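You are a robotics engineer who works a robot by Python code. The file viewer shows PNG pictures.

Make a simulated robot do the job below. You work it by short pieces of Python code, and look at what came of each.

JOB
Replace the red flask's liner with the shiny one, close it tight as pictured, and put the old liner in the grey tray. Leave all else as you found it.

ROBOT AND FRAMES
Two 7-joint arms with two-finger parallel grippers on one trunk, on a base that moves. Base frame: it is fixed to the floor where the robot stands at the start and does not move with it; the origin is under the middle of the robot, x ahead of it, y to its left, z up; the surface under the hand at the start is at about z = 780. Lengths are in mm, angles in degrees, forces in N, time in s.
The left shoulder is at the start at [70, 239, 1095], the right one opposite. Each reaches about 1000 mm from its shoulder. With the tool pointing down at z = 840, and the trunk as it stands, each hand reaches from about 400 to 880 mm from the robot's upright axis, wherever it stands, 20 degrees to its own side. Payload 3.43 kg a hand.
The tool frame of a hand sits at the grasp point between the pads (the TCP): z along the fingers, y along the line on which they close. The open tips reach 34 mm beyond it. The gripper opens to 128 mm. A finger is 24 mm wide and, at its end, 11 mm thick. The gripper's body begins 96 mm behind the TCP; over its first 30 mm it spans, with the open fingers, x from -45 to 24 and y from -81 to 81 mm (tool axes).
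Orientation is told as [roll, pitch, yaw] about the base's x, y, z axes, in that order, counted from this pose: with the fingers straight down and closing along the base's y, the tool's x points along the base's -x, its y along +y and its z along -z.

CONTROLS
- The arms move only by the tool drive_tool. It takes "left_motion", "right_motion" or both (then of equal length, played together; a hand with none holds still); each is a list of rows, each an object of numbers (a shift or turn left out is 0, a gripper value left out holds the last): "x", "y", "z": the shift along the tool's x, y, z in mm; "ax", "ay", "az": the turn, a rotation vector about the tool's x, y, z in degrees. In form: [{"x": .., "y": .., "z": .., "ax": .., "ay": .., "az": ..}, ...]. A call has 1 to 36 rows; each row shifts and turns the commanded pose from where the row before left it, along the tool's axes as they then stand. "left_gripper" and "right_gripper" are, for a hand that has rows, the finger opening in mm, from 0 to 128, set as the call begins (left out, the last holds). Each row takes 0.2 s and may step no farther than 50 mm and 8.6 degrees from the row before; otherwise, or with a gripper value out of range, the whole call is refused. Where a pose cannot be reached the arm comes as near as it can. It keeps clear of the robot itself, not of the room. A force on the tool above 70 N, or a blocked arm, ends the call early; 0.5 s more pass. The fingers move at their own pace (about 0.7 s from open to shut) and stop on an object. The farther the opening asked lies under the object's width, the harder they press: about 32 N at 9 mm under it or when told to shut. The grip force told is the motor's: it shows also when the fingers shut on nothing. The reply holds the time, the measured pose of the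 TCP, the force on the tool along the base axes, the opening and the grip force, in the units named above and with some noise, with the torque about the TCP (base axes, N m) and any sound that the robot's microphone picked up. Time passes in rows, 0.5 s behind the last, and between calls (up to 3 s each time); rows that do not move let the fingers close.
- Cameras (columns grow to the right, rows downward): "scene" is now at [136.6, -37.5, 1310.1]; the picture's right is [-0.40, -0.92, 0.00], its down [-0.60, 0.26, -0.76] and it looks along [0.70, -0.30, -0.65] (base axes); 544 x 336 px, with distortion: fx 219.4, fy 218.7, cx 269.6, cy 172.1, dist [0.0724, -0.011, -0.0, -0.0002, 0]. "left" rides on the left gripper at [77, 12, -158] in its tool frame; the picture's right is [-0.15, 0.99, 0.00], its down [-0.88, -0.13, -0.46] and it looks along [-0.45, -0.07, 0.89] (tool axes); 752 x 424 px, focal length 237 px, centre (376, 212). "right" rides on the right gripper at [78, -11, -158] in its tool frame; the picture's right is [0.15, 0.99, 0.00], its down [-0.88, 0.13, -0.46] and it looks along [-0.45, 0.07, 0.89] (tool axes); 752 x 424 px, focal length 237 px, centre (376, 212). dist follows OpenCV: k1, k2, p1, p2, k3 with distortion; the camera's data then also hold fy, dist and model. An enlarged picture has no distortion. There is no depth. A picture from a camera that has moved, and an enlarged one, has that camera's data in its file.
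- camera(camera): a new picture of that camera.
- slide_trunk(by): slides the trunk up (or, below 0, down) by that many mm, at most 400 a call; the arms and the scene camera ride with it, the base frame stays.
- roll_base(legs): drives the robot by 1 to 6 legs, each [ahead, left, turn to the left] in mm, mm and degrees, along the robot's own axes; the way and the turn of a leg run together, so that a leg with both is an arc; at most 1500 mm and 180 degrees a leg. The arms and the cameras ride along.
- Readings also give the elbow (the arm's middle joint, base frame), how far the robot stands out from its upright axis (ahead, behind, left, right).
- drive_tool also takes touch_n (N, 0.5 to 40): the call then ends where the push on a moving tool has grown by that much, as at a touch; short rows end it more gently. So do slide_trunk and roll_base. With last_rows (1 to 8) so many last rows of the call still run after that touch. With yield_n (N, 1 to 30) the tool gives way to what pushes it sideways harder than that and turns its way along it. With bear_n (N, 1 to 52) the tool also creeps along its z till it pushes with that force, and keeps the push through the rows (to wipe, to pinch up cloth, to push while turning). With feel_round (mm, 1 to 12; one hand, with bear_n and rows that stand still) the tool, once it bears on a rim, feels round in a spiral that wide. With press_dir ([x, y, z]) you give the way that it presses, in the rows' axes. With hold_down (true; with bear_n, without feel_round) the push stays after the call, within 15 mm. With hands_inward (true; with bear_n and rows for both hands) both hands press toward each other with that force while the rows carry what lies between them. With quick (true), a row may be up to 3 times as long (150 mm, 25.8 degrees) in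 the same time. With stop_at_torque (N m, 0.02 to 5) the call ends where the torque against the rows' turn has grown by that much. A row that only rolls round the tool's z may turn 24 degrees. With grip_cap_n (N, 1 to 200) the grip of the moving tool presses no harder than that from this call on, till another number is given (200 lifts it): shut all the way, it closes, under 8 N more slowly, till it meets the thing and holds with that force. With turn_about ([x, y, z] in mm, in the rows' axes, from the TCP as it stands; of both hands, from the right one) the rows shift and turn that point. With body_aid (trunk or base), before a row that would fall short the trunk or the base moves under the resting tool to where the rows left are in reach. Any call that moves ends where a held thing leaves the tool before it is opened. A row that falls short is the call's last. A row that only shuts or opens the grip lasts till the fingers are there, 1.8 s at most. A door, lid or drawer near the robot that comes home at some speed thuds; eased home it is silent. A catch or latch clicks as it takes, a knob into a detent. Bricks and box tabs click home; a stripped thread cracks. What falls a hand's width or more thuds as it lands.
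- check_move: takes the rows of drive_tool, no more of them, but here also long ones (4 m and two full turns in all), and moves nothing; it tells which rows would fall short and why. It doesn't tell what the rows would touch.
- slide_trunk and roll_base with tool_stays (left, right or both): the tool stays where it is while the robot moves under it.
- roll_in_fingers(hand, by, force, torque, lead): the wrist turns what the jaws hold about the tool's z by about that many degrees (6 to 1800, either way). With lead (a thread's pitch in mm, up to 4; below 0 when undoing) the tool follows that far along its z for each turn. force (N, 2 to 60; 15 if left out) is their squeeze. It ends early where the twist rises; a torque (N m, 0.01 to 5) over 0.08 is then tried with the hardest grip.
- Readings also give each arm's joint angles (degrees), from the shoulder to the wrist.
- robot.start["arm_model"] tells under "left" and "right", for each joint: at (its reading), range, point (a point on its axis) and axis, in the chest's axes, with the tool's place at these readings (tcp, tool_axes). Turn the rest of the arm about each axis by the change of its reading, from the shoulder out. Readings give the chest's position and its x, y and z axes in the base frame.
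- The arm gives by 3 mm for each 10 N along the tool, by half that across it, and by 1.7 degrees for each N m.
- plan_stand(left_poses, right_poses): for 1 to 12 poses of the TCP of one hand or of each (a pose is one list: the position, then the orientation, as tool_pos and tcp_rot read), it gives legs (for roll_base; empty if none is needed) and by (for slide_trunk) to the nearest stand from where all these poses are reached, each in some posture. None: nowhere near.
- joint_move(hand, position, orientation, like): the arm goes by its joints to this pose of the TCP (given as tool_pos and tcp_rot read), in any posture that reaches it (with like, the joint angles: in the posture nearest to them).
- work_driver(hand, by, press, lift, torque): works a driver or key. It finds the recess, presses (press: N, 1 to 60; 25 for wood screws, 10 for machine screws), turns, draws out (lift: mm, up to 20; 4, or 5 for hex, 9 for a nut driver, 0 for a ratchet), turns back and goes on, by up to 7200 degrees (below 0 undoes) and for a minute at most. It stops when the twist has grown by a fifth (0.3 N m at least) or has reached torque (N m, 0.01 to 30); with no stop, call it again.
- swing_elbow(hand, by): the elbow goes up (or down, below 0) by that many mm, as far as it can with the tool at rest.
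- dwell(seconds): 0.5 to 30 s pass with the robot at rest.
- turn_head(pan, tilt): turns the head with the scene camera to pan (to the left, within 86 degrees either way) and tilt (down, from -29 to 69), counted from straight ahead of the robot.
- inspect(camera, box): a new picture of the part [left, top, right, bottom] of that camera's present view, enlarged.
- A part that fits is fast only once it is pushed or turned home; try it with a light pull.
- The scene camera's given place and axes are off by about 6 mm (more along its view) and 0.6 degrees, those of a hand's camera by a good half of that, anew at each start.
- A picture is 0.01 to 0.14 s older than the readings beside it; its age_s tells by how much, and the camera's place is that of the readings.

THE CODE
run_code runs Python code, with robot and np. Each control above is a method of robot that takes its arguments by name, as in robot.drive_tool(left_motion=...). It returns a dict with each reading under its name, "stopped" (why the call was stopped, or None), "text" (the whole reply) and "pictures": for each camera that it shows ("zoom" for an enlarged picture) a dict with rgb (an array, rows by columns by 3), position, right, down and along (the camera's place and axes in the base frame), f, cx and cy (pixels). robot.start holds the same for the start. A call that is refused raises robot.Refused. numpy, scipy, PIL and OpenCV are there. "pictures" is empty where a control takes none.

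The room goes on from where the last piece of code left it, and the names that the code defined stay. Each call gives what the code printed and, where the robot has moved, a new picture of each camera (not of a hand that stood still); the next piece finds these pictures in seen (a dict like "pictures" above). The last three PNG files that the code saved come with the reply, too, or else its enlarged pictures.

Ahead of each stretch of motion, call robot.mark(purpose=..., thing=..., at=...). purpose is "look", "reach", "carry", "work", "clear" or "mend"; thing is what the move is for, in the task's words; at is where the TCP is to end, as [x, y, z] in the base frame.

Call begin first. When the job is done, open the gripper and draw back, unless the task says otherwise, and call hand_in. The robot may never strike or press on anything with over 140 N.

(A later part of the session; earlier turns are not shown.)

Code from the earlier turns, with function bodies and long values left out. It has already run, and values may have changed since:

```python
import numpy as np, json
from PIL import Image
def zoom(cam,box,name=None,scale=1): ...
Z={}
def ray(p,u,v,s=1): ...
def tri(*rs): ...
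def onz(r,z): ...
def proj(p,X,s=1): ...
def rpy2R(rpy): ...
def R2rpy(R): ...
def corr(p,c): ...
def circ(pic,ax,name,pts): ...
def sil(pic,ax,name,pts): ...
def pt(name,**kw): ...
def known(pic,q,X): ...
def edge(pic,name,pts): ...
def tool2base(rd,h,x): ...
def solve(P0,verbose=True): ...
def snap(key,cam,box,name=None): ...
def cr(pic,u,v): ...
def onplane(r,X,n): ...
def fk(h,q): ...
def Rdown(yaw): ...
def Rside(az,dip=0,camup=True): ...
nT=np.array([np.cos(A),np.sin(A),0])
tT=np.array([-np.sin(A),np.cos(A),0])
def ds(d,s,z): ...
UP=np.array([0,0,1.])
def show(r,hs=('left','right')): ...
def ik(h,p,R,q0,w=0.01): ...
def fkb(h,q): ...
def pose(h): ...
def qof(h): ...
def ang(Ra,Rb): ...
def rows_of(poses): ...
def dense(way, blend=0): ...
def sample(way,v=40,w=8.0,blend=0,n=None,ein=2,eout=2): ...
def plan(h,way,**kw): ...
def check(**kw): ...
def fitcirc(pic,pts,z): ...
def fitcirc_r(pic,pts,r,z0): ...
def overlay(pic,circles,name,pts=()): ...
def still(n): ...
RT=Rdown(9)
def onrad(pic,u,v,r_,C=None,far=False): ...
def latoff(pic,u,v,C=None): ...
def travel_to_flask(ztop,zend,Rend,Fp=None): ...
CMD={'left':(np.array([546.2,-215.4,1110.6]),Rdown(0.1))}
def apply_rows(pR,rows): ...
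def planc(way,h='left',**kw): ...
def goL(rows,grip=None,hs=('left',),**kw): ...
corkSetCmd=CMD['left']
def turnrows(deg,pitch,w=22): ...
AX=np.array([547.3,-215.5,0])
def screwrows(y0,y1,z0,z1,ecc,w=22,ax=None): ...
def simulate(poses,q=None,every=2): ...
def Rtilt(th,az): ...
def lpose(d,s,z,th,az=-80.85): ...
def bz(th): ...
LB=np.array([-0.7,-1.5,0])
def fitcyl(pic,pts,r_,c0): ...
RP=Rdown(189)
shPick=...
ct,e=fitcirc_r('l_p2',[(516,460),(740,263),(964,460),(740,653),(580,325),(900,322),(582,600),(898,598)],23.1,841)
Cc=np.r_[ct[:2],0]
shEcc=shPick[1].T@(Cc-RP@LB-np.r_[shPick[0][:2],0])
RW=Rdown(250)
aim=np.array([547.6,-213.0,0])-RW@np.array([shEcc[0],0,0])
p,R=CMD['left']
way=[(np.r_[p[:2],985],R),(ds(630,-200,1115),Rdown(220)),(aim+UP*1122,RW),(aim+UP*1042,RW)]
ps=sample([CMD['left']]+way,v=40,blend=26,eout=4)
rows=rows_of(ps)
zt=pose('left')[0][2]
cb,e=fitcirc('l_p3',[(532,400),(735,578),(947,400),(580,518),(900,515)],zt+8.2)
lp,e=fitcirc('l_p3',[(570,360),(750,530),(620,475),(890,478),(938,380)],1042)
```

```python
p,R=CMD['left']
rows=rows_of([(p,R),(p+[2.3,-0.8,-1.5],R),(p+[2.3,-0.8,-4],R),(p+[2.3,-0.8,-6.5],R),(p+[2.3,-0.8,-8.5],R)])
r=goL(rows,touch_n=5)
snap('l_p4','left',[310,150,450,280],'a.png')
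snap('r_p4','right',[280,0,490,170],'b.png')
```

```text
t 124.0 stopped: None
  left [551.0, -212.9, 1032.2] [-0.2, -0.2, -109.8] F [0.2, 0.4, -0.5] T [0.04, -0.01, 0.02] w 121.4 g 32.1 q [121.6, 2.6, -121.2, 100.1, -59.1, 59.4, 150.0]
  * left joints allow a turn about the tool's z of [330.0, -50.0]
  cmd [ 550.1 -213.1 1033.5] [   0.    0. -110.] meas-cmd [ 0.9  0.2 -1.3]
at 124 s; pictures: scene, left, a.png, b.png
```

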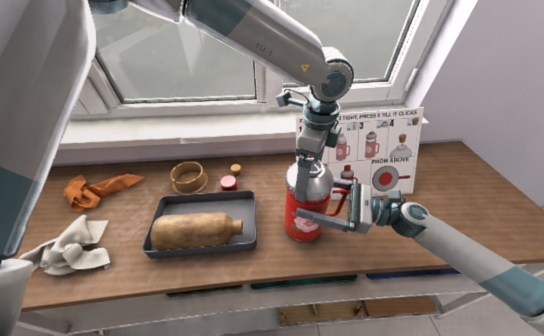

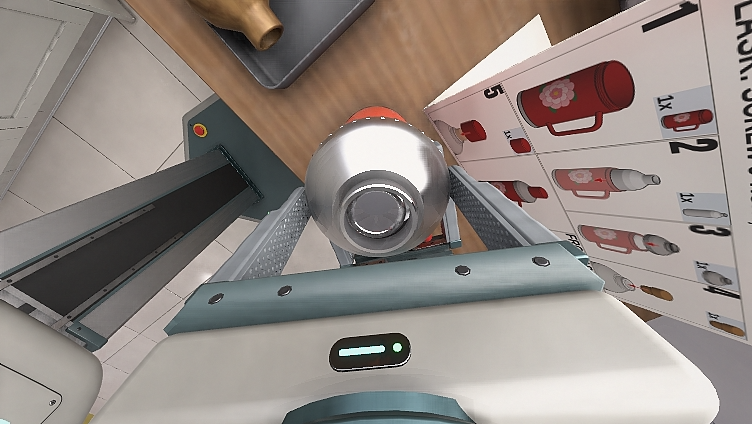

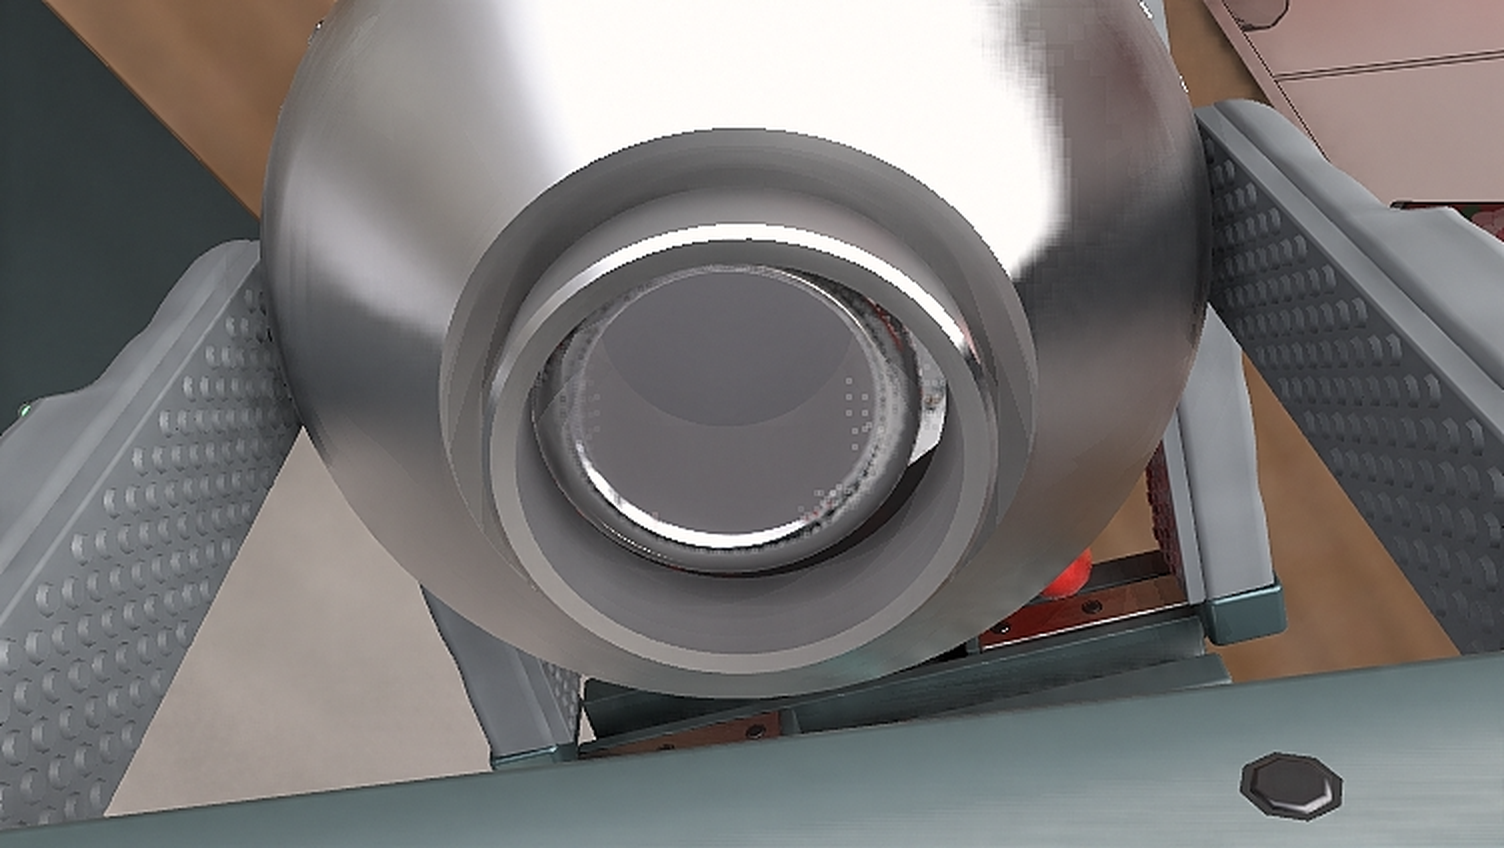

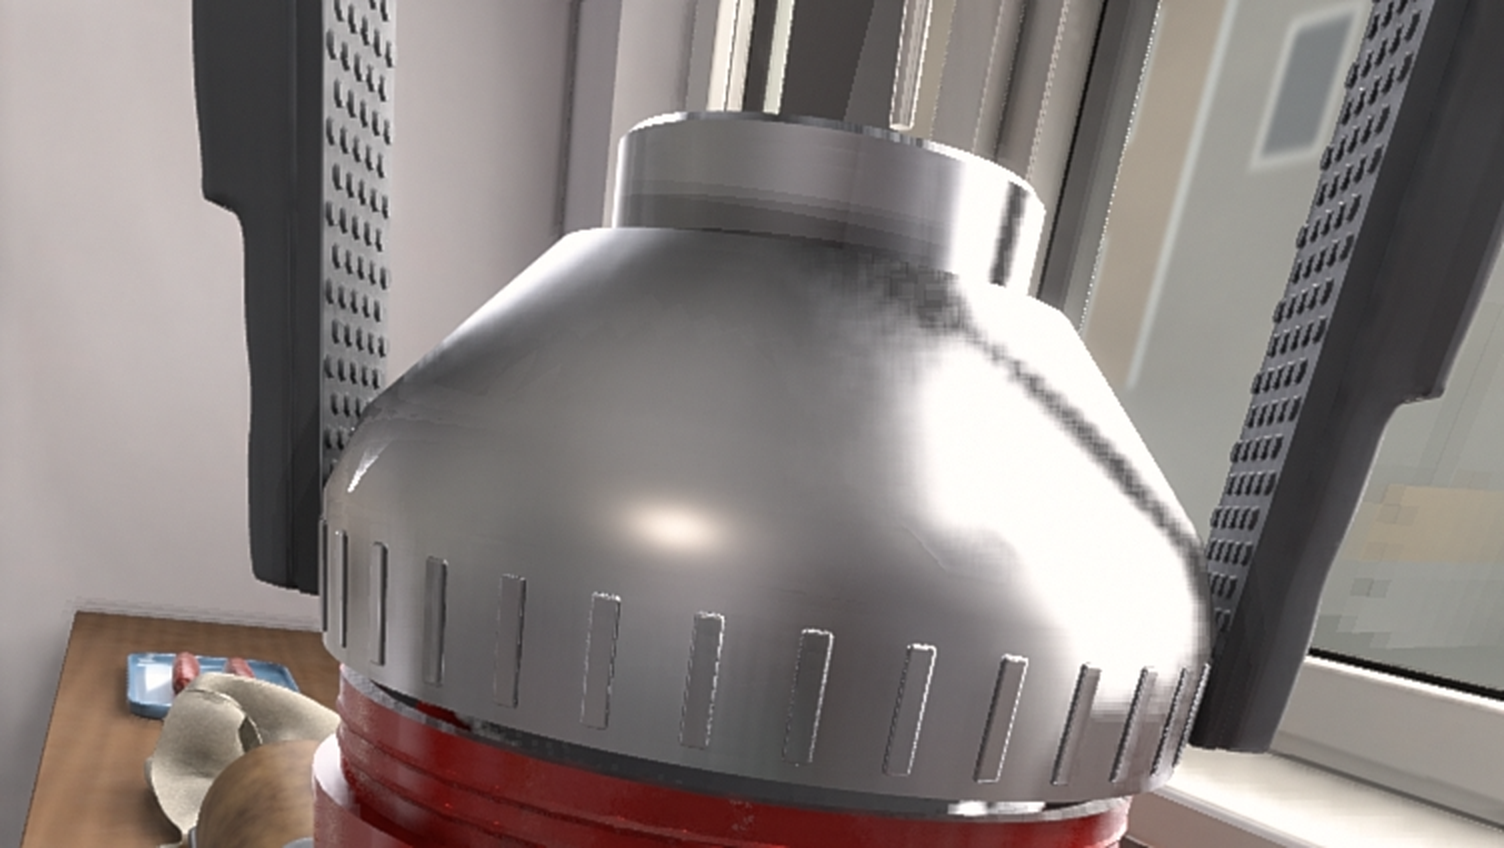

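```python
print('collar',fitcyl('r_p4',[(613,210),(617,160),(1044,215),(1033,270)],26.4,AX),'band',fitcyl('r_p4',[(322,510),(1210,630)],60.7,AX),'rim',fitcyl('r_p4',[(313,770)],59.7,AX))
print('lat collar',(latoff('r_p4',613,210,AX)+latoff('r_p4',1033,270,AX))/2,'p3',(latoff('r_p3',588,110,AX)+latoff('r_p3',1021,190,AX))/2,'ref',(latoff('r_c1',353,600,AX)+latoff('r_c1',1033,710,AX))/2)
print('s6 band',fitcyl('r_s6',[(305,410),(1196,530)],60.7,AX),'collar',fitcyl('r_s6',[(598,110),(601,60),(1029,115),(1019,180)],26.4,AX))
```

```text
collar [ 548.9 -213.6] band [ 549.4 -209.7] rim [ 547.5 -215.5]
lat collar 1.0 p3 -3.049999999999999 ref -0.34999999999999964
s6 band [ 546.9 -213.3] collar [ 546.4 -217.4]
at 124 s; pictures: none, as the robot has not moved
```

```python
p,R=CMD['left'];q=p+[-2.4,-2.8,0]
rows=rows_of([(p,R),((p+q)/2,R),(q,R)]+[(q-UP*1.5*i,R) for i in range(1,8)])
r=goL(rows,touch_n=6,hs=('left','right'))
snap('r_p5','right',[280,30,490,200],'b.png')
```

```text
t 126.6 stopped: stopped in row 9 (left hand): the force on the tool changed by as much as was asked; the commanded pose now lies on the row's line, as far along as the tool got
  left [546.8, -215.1, 1025.6] [-0.2, -0.2, -109.8] F [1.0, 0.7, 1.2] T [-0.16, 0.08, -0.05] w 121.4 g 31.9 q [121.1, 2.1, -121.5, 100.3, -59.6, 58.6, 150.7]
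  right [542.7, -233.1, 946.5] [-164.7, 89.4, 92.5] F [-1.1, 0.5, 0.3] T [0.38, -0.26, 0.19] w 119.6 g 32.3 q [25.5, 48.1, -47.3, 112.5, 137.2, -29.8, 94.1]
  * left joints allow a turn about the tool's z of [330.0, -50.0]
  * stopped in row 9 (left hand) the force on the tool changed by as much as was asked; the commanded pose now lies on the row's line, as far along as the tool got
  cmd [ 547.7 -215.9 1025.6] [   0.    0. -110.] meas-cmd [-0.9  0.8 -0. ]
at 127 s; pictures: scene, right, left, b.png
```

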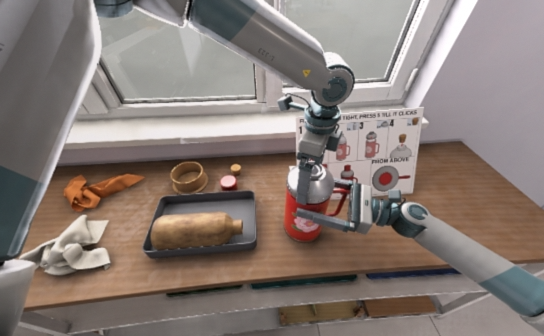

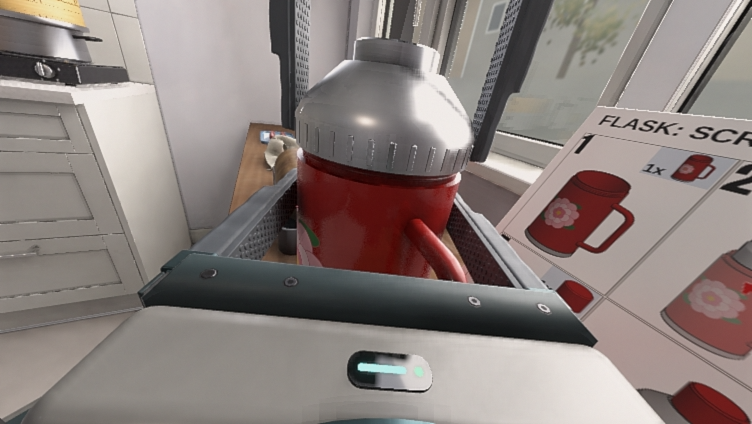

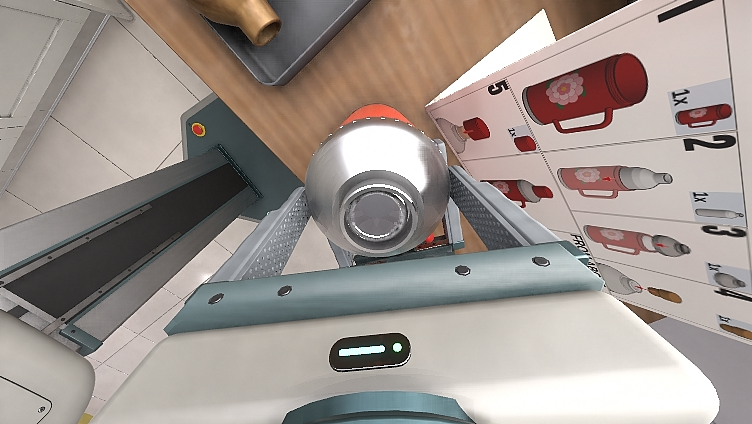

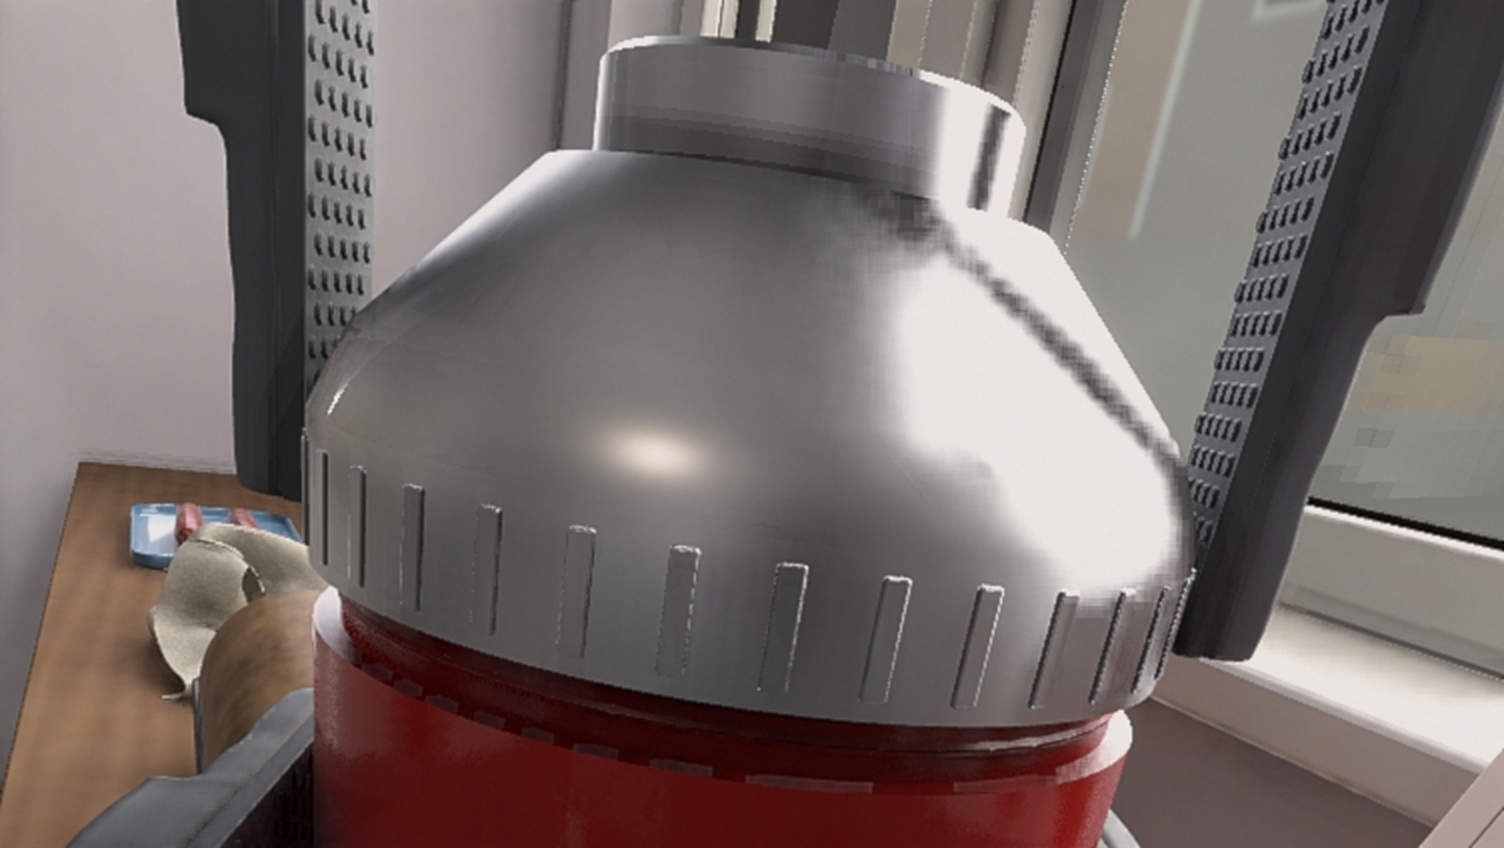

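```python
robot.mark(purpose='work',thing='flask shoulder',at=(AX+UP*1017).round(1).tolist())
zc=CMD['left'][0][2];axc=np.array([547.5,-216.0,0])
rows=screwrows(250,-68,zc-1.0,zc-1.0-318*5/360,np.array([0.5,0,0]),w=20,ax=axc)
r=goL(rows,stop_at_torque=0.6,hs=('left','right'))
snap('r_p6','right',[280,30,490,200],'b.png')
```

```text
t 130.4 stopped: None
  left [547.0, -215.8, 1022.9] [-0.2, -0.2, -68.0] F [-0.5, -0.6, 3.0] T [-0.02, 0.11, 0.04] w 121.4 g 31.7 q [98.4, 9.2, -93.3, 100.5, -82.3, 86.3, -157.2]
  right [542.8, -232.9, 946.5] [-165.4, 89.3, 91.9] F [-1.1, 1.2, 0.2] T [0.08, -0.02, 0.05] w 119.6 g 31.5 q [25.6, 48.1, -47.3, 112.6, 137.2, -29.7, 94.2]
  * left joints allow a turn about the tool's z of [10.0, -360.0]
  cmd [ 547.3 -215.5 1020.2] [ -0.   0. -68.] meas-cmd [-0.3 -0.3  2.7]
at 130 s; pictures: scene, left, b.png
```

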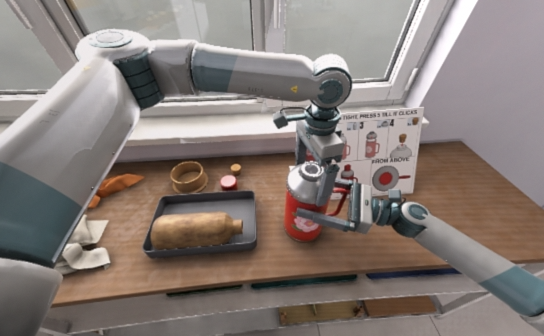

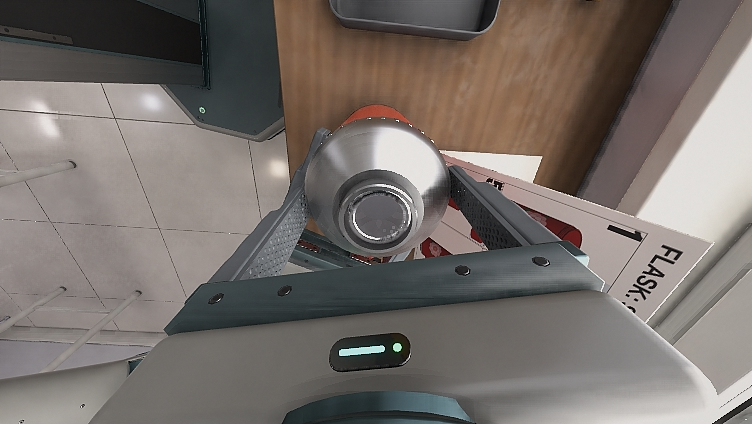

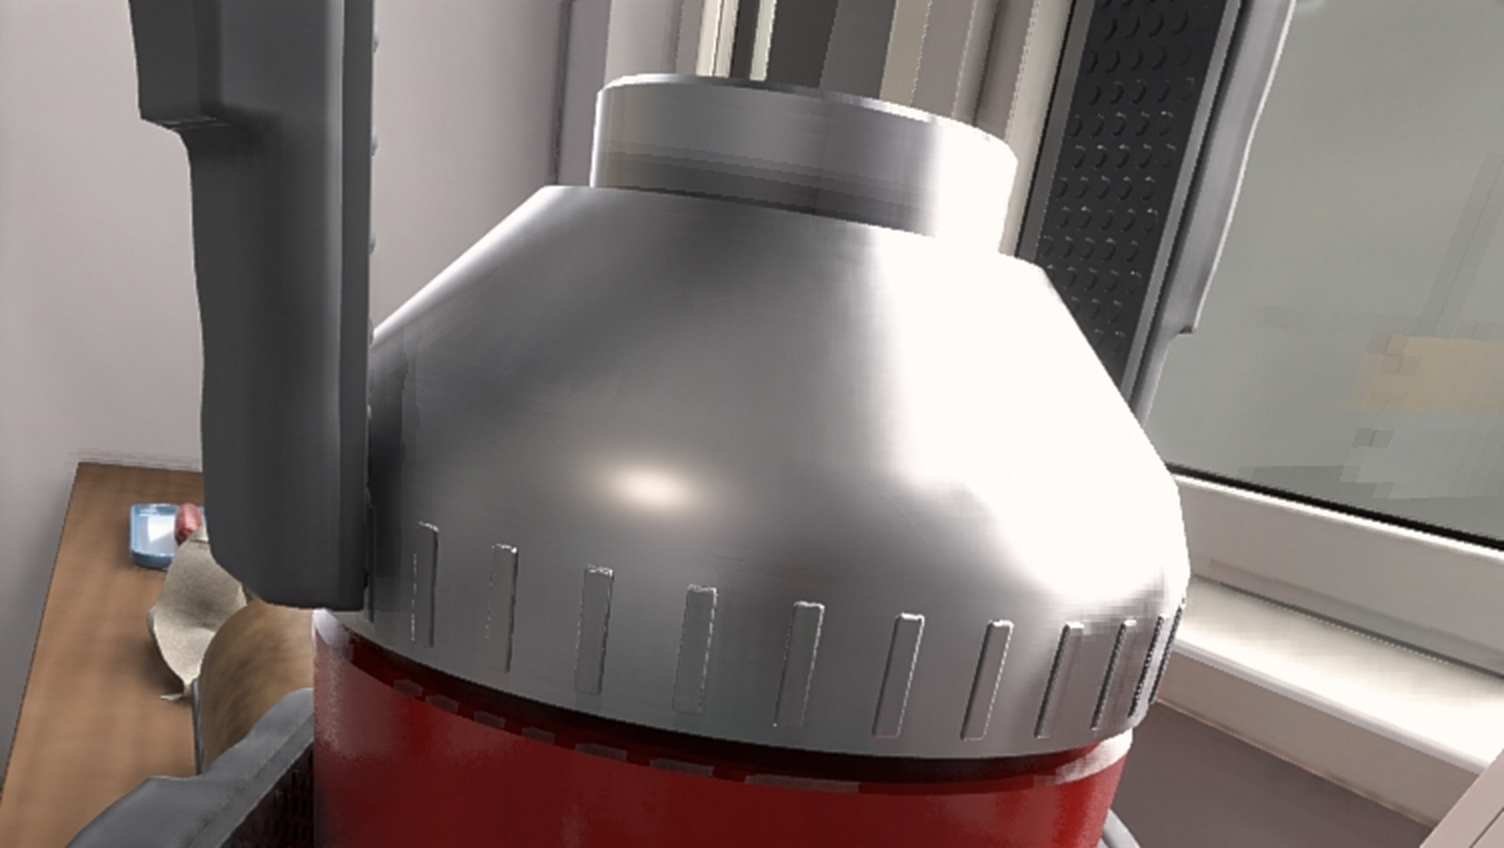

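```python
axc=np.array([547.5,-215.7,0])
r=goL(still(1),128)
r=goL(screwrows(-68,235,1021.0,1021.5,np.zeros(3),w=23,ax=axc))
print(pose('left')[0]-AX)
r=goL(still(2),100)
zc=CMD['left'][0][2]
r=goL(screwrows(235,-68,zc-0.3,zc-0.8-303*5/360,np.zeros(3),w=21,ax=axc),stop_at_torque=0.6,hs=('left','right'))
snap('r_p7','right',[280,30,490,200],'b.png')
```

```text
t 131.4 stopped: None
  left [547.2, -215.9, 1023.0] [-0.2, -0.2, -68.3] F [0.5, 0.3, -0.2] T [0.02, -0.01, 0.01] w 127.7 g 0.3 q [98.4, 9.2, -93.4, 100.4, -82.2, 86.3, -157.4]
  * left_mean force [0.23, -0.31, -0.23]
  * right_mean force [-1.63, 1.03, 0.04]
  * left joints allow a turn about the tool's z of [10.0, -360.0]
  cmd [ 547.3 -215.5 1020.2] [ -0.   0. -68.] meas-cmd [-0.1 -0.4  2.8]
t 135.0 stopped: None
  left [545.5, -214.5, 1021.8] [-0.1, -0.1, -124.9] F [-0.2, -0.1, -1.0] T [-0.01, 0.06, -0.01] w 127.7 g 0.0 q [117.8, 3.7, -117.6, 100.6, -64.2, 62.3, 138.8]
  * left joints allow a turn about the tool's z of [310.0, -60.0]
  cmd [ 547.5 -215.7 1021.5] [   0.    0. -125.] meas-cmd [-2.   1.2  0.3]
[-1.8000e+00  1.0000e+00  1.0218e+03]
t 135.7 stopped: None
  left [545.8, -214.7, 1021.9] [-0.1, -0.1, -124.8] F [1.4, -1.4, 0.1] T [0.02, -0.08, 0.02] w 121.4 g 32.1 q [117.8, 3.7, -117.6, 100.5, -64.2, 62.4, 138.8]
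  * left_mean force [0.97, -0.49, -0.14]
  * right_mean force [-0.95, 0.88, 0.29]
  * left joints allow a turn about the tool's z of [310.0, -60.0]
  cmd [ 547.5 -215.7 1021.5] [   0.    0. -125.] meas-cmd [-1.7  1.   0.4]
t 139.4 stopped: None
  left [546.8, -216.4, 1017.6] [-0.2, 0.0, -68.2] F [0.6, -0.8, 3.1] T [-0.05, -0.03, 0.04] w 121.4 g 31.8 q [97.5, 9.1, -93.1, 100.5, -83.2, 86.8, -157.0]
  right [543.2, -232.5, 945.6] [-166.4, 89.4, 90.8] F [-1.1, 1.3, -0.1] T [0.12, 0.01, -0.19] w 119.6 g 32.0 q [25.4, 48.0, -47.2, 112.5, 137.2, -29.7, 94.1]
  * left joints allow a turn about the tool's z of [10.0, -360.0]
  cmd [ 547.5 -215.7 1016.5] [  0.   0. -68.] meas-cmd [-0.7 -0.7  1.1]
at 139 s; pictures: scene, left, b.png
```

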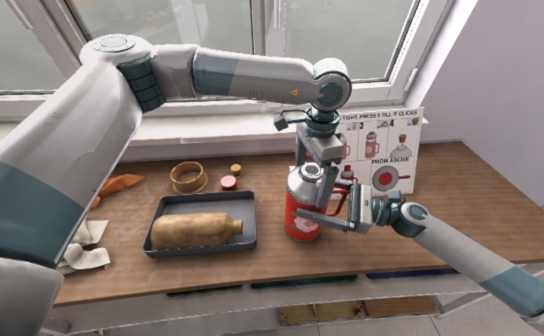

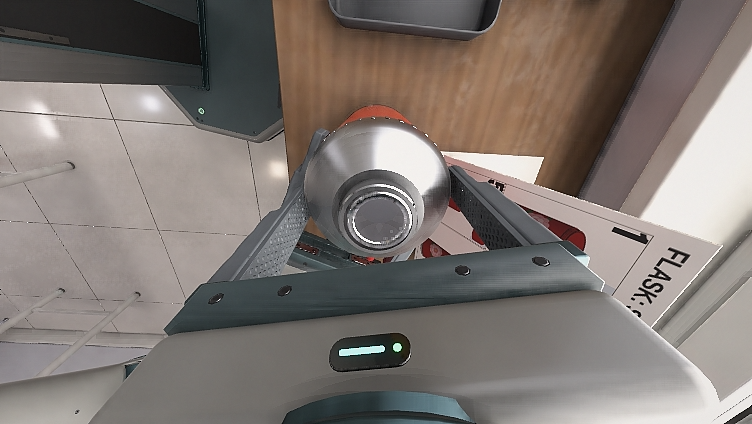

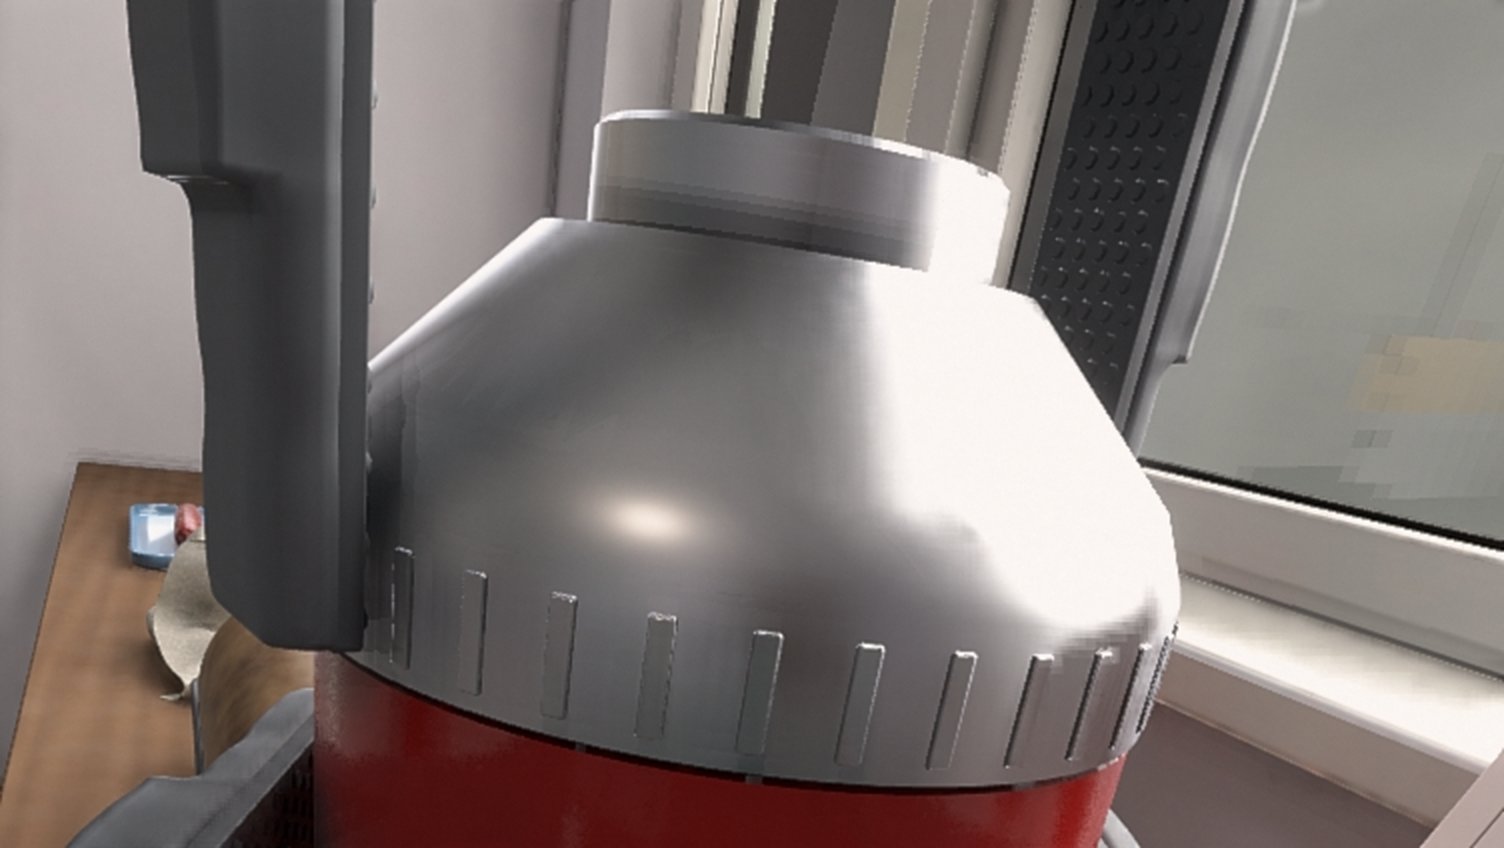

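```python
r=goL(still(1),128)
r=goL(screwrows(-68,100,1016.5,1017.0,np.zeros(3),w=23,ax=axc))
print(pose('left')[0]-AX)
r=goL(still(2),100)
rows=[dict(az=float(a),z=a*5/360) for a in [8,18,20,18,12,6]+[3]*26]
r=goL(rows,stop_at_torque=0.5,hs=('left','right'))
snap('r_p8','right',[280,30,490,200],'b.png')
```

```text
t 140.4 stopped: None
  left [546.9, -216.5, 1017.7] [-0.2, 0.2, -68.2] F [0.6, -0.5, 0.4] T [0.03, -0.04, -0.02] w 128.1 g 0.0 q [97.5, 9.0, -93.0, 100.4, -83.1, 86.9, -157.1]
  * left_mean force [0.41, -0.34, 0.24]
  * right_mean force [-1.27, 0.88, 0.17]
  * left joints allow a turn about the tool's z of [10.0, -360.0]
  cmd [ 547.5 -215.7 1016.5] [  0.   0. -68.] meas-cmd [-0.6 -0.8  1.2]
t 142.8 stopped: None
  left [546.7, -214.8, 1016.1] [0.2, -0.2, 100.0] F [1.6, -0.4, 0.6] T [0.02, -0.02, 0.04] w 128.1 g 0.1 q [104.2, 8.2, -101.4, 100.6, -77.8, 78.6, 9.9]
  * left joints allow a turn about the tool's z of [180.0, -200.0]
  cmd [ 547.5 -215.7 1017. ] [ -0.  -0. 100.] meas-cmd [-0.8  0.9 -0.9]
[-6.0000e-01  7.0000e-01  1.0161e+03]
t 143.6 stopped: None
  left [546.9, -215.0, 1016.1] [0.2, -0.2, 100.0] F [0.7, 0.7, 0.1] T [0.06, -0.01, -0.02] w 120.6 g 32.0 q [104.1, 8.2, -101.4, 100.5, -77.8, 78.7, 9.9]
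  * left_mean force [0.33, 0.25, 0.38]
  * right_mean force [-0.09, 0.01, 0.11]
  * left joints allow a turn about the tool's z of [180.0, -200.0]
  cmd [ 547.5 -215.7 1017. ] [ -0.  -0. 100.] meas-cmd [-0.6  0.7 -0.9]
t 148.0 stopped: stopped in row 14 (left hand): the torque grew by the amount asked; the commanded pose is now the measured one
  left [548.3, -215.4, 1015.0] [0.0, -0.2, -0.1] F [1.3, 0.5, 0.2] T [-0.07, 0.08, 0.0] w 120.6 g 32.5 q [98.9, 8.9, -95.6, 100.6, -82.5, 84.3, -88.9]
  right [543.2, -232.5, 946.0] [-165.9, 89.3, 90.6] F [-2.8, -2.2, 1.8] T [-0.32, -0.03, -0.04] w 119.6 g 31.9 q [24.9, 48.0, -47.2, 112.8, 137.0, -28.9, 93.9]
  * left joints allow a turn about the tool's z of [80.0, -300.0]
  * stopped in row 14 (left hand) the torque grew by the amount asked; the commanded pose is now the measured one
  cmd [ 547.5 -215.7 1015.6] [ 0.  -0.  -0.2] meas-cmd [ 0.8  0.3 -0.6]
at 148 s; pictures: scene, left, b.png
```

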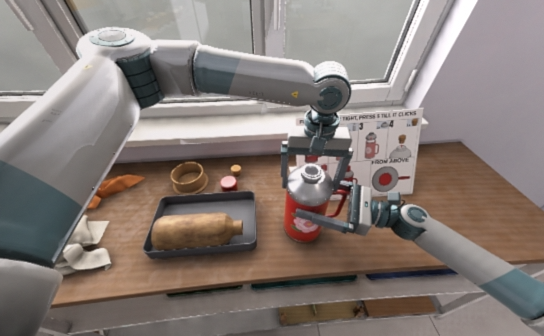

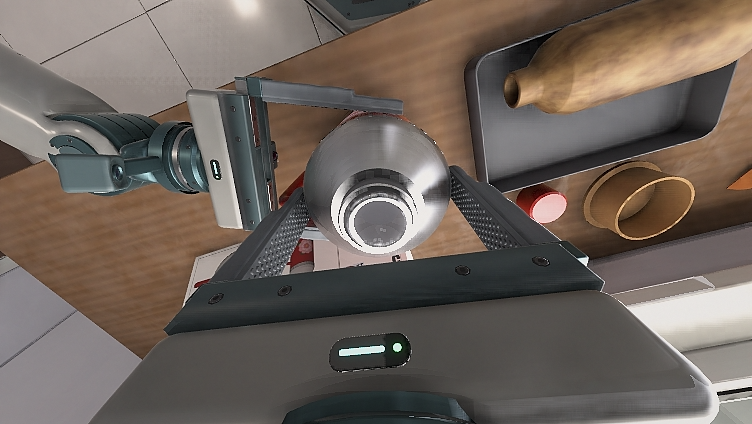

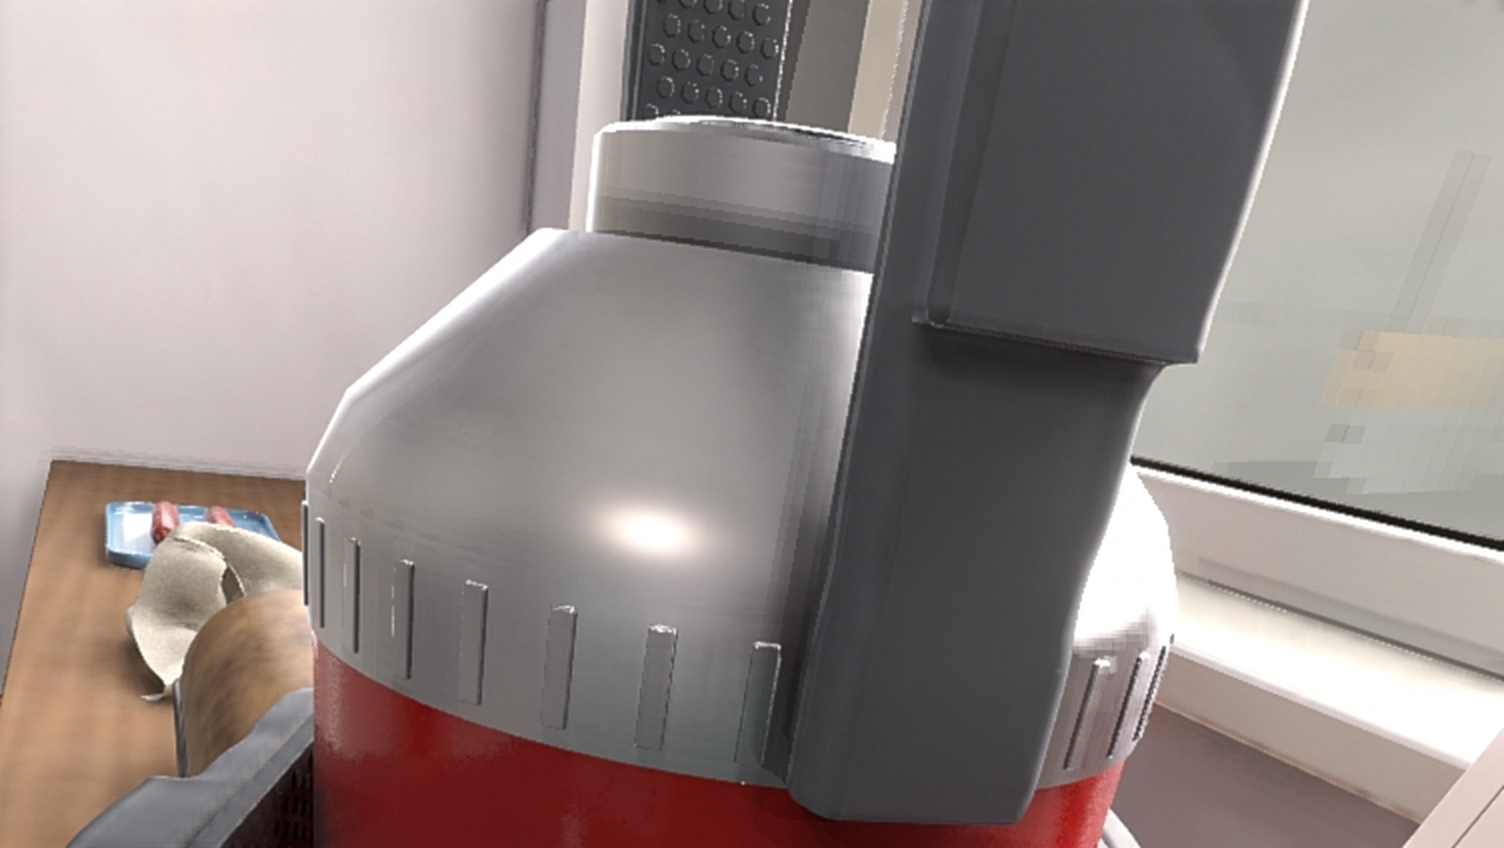

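```python
CMD['left']=(np.array([548.3,-215.4,1015.0]),Rdown(-0.1))
r=goL([dict(az=1.0)]*4+still(2),hs=('left','right'))
snap('r_p9','right',[280,30,490,200],'b.png')
```

```text
t 149.3 stopped: None
  left [548.7, -215.8, 1015.0] [0.1, -0.3, -1.7] F [3.1, -0.2, -0.5] T [-0.15, -0.02, 1.13] w 120.6 g 32.0 q [98.8, 8.8, -95.5, 100.5, -82.6, 84.4, -90.8]
  right [543.1, -232.7, 946.0] [-166.1, 89.5, 88.6] F [-3.7, 1.2, 0.6] T [0.16, -0.17, -1.1] w 119.6 g 32.4 q [24.3, 48.4, -47.4, 113.9, 136.3, -26.2, 94.2]
  * left_mean force [3.27, -1.02, -0.07]
  * right_mean force [-3.47, 1.24, 1.37]
  * left joints allow a turn about the tool's z of [80.0, -300.0]
  cmd [ 548.3 -215.4 1015. ] [ 0.   0.  -4.1] meas-cmd [ 0.4 -0.4  0. ]
at 149 s; pictures: scene, b.png
```

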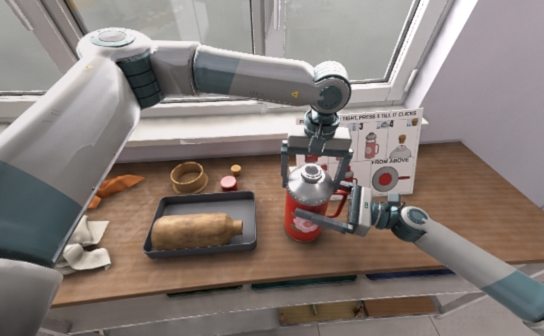

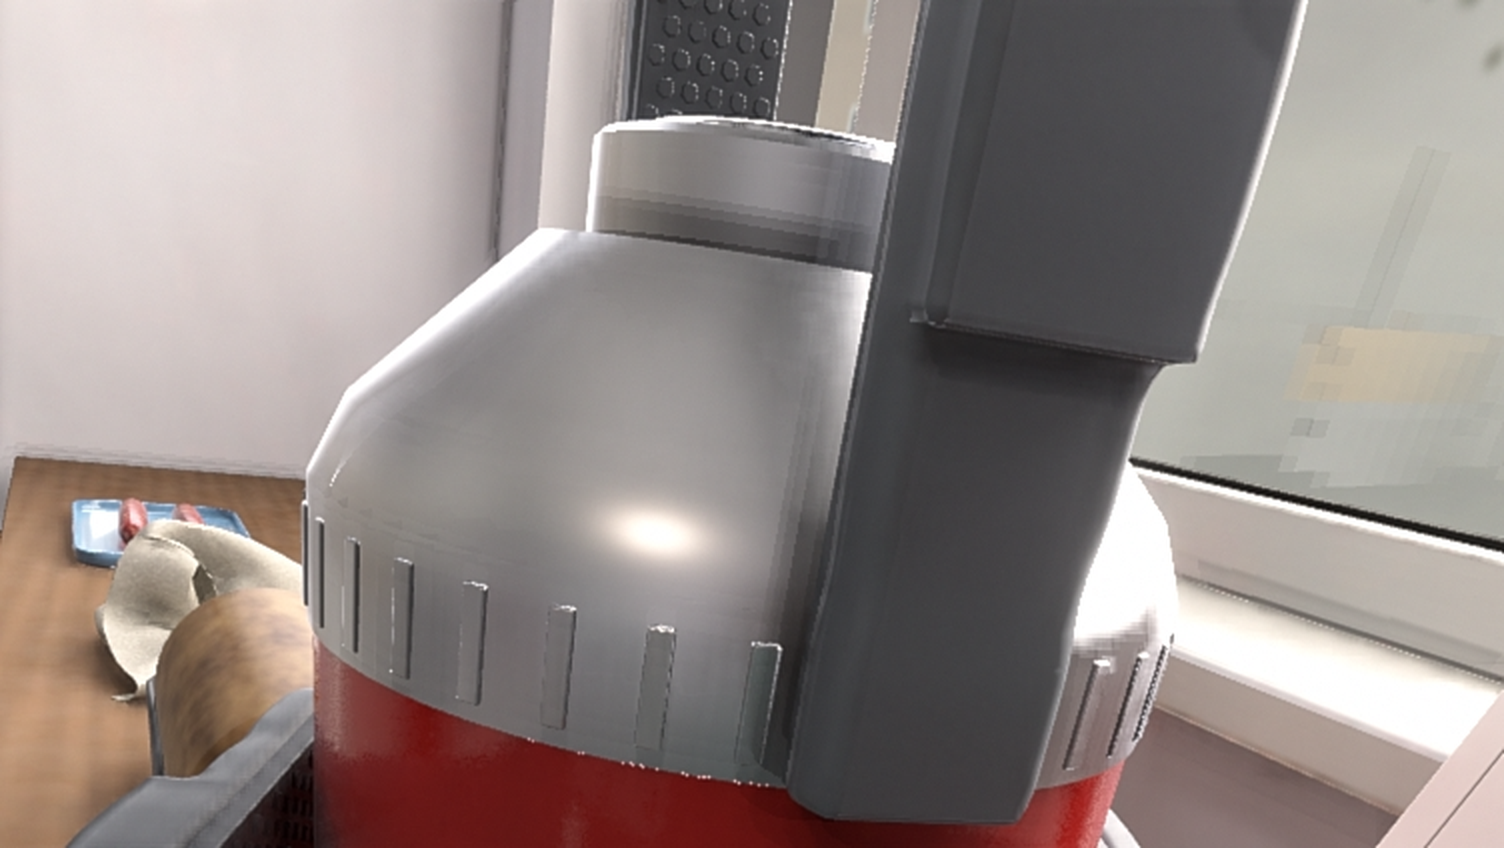

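```python
snap('r_q1','right',[310,0,490,100])
def edge_y(img,x,y0,y1):
    g=img[y0:y1,x-2:x+3].astype(float).mean((1,2));d=np.abs(np.diff(g));i=int(np.argmax(d));w=d[max(i-2,0):i+3];return y0+0.5+(np.arange(max(i-2,0),i+3)[:len(w)]*w).sum()/w.sum()
for x in (200,230,260,290):
    print(x,[round(edge_y(Z[k]['rgb'],x,305,350),2) for k in('r_c1','r_c3','r_q1')])
for x in (215,250,300,350):
    print(x,[round(edge_y(Z[k]['rgb'],x,335,410),2) for k in('r_s0','r_p8','r_p9')])
Image.fromarray(np.vstack([Z['r_c3']['rgb'][170:],Z['r_q1']['rgb'][170:]])).resize((1504,1016),Image.LANCZOS).save('a.png')
```

```text
200 [np.float64(321.31), np.float64(321.3), np.float64(321.35)]
230 [np.float64(325.42), np.float64(325.41), np.float64(325.4)]
260 [np.float64(329.55), np.float64(329.63), np.float64(329.5)]
290 [np.float64(334.21), np.float64(334.25), np.float64(334.2)]
215 [np.float64(353.32), np.float64(353.25), np.float64(353.21)]
250 [np.float64(365.47), np.float64(365.29), np.float64(365.13)]
300 [np.float64(378.74), np.float64(378.45), np.float64(378.46)]
350 [np.float64(388.42), np.float64(388.1), np.float64(388.3)]
at 149 s; pictures: a.png
```

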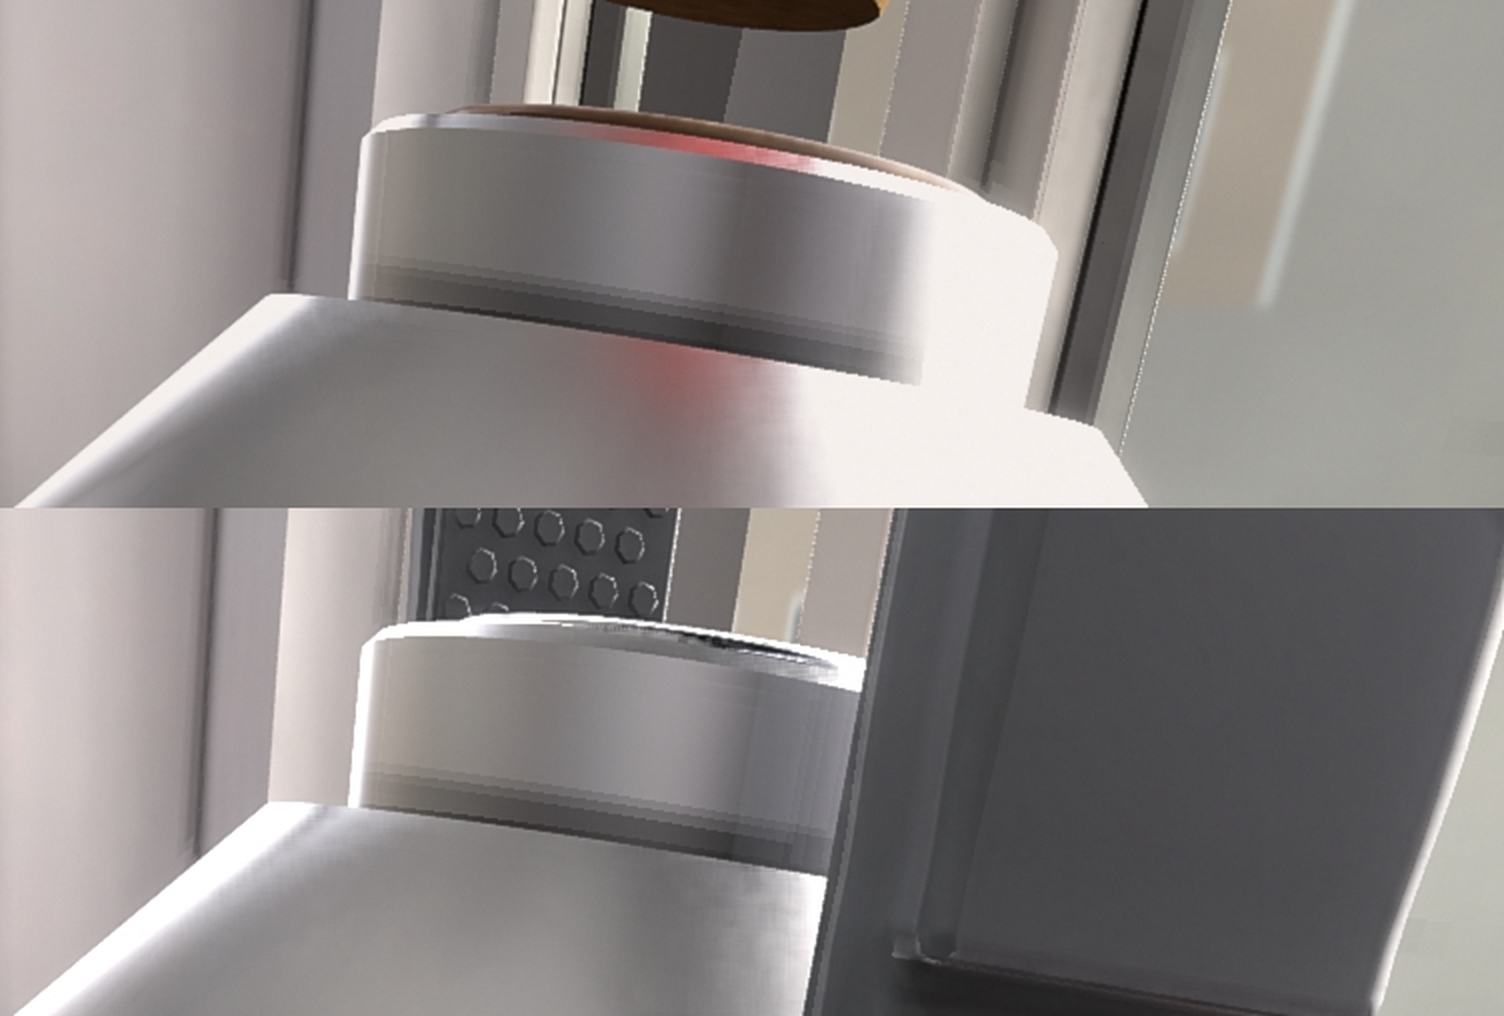

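```python
robot.mark(purpose='clear',thing='flask shoulder',at=(AX+UP*1100).round(1).tolist())
r=goL(still(1),128,hs=('left','right'))
p,R=CMD['left'];ck=np.r_[corkSetCmd[0][:2],0]+np.array([-0.8,0,0])
way=[(np.r_[p[:2],1118],R),(AX*0.55+ck*0.45+UP*1108,Rdown(4)),(ck+UP*960,RT),(ck+UP*872,RT)]
rows=planc(way,v=42,blend=26,eout=3);check(left_motion=rows)
robot.mark(purpose='reach',thing='cork',at=(ck+UP*834).round(1).tolist())
r=goL(rows)
snap('l_k1','left',[310,100,450,230],'a.png')
snap('r_k1','right',[310,0,490,100],'b.png')
```

```text
t 149.9 stopped: None
  left [547.5, -215.9, 1015.1] [0.2, -0.3, -3.5] F [-0.1, 0.4, 0.2] T [0.03, -0.01, 0.0] w 127.9 g 0.1 q [98.7, 8.8, -95.4, 100.6, -82.6, 84.5, -92.4]
  right [543.0, -232.4, 946.0] [-166.6, 89.2, 90.1] F [-0.4, -0.8, -0.3] T [0.18, -0.16, -0.04] w 119.6 g 31.8 q [24.9, 47.9, -47.1, 112.7, 137.1, -29.1, 93.8]
  * left_mean force [1.48, -0.17, -0.19]
  * right_mean force [-1.08, -0.23, 0.91]
  * left joints allow a turn about the tool's z of [80.0, -300.0]
  cmd [ 548.3 -215.4 1015. ] [ 0.   0.  -4.1] meas-cmd [-0.8 -0.5  0.1]
every row is in reach
t 153.9 stopped: None
  left [769.3, 46.4, 872.5] [0.0, 0.0, 9.4] F [-0.6, -0.9, -0.1] T [-0.01, -0.02, -0.05] w 127.9 g 0.0 q [84.6, 24.7, -98.2, 65.0, -90.2, 78.3, -129.9]
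  * left joints allow a turn about the tool's z of [40.0, -300.0]
  cmd [770.1  44.4 872. ] [0. 0. 9.] meas-cmd [-0.8  2.   0.5]
at 154 s; pictures: scene, left, a.png, b.png
```

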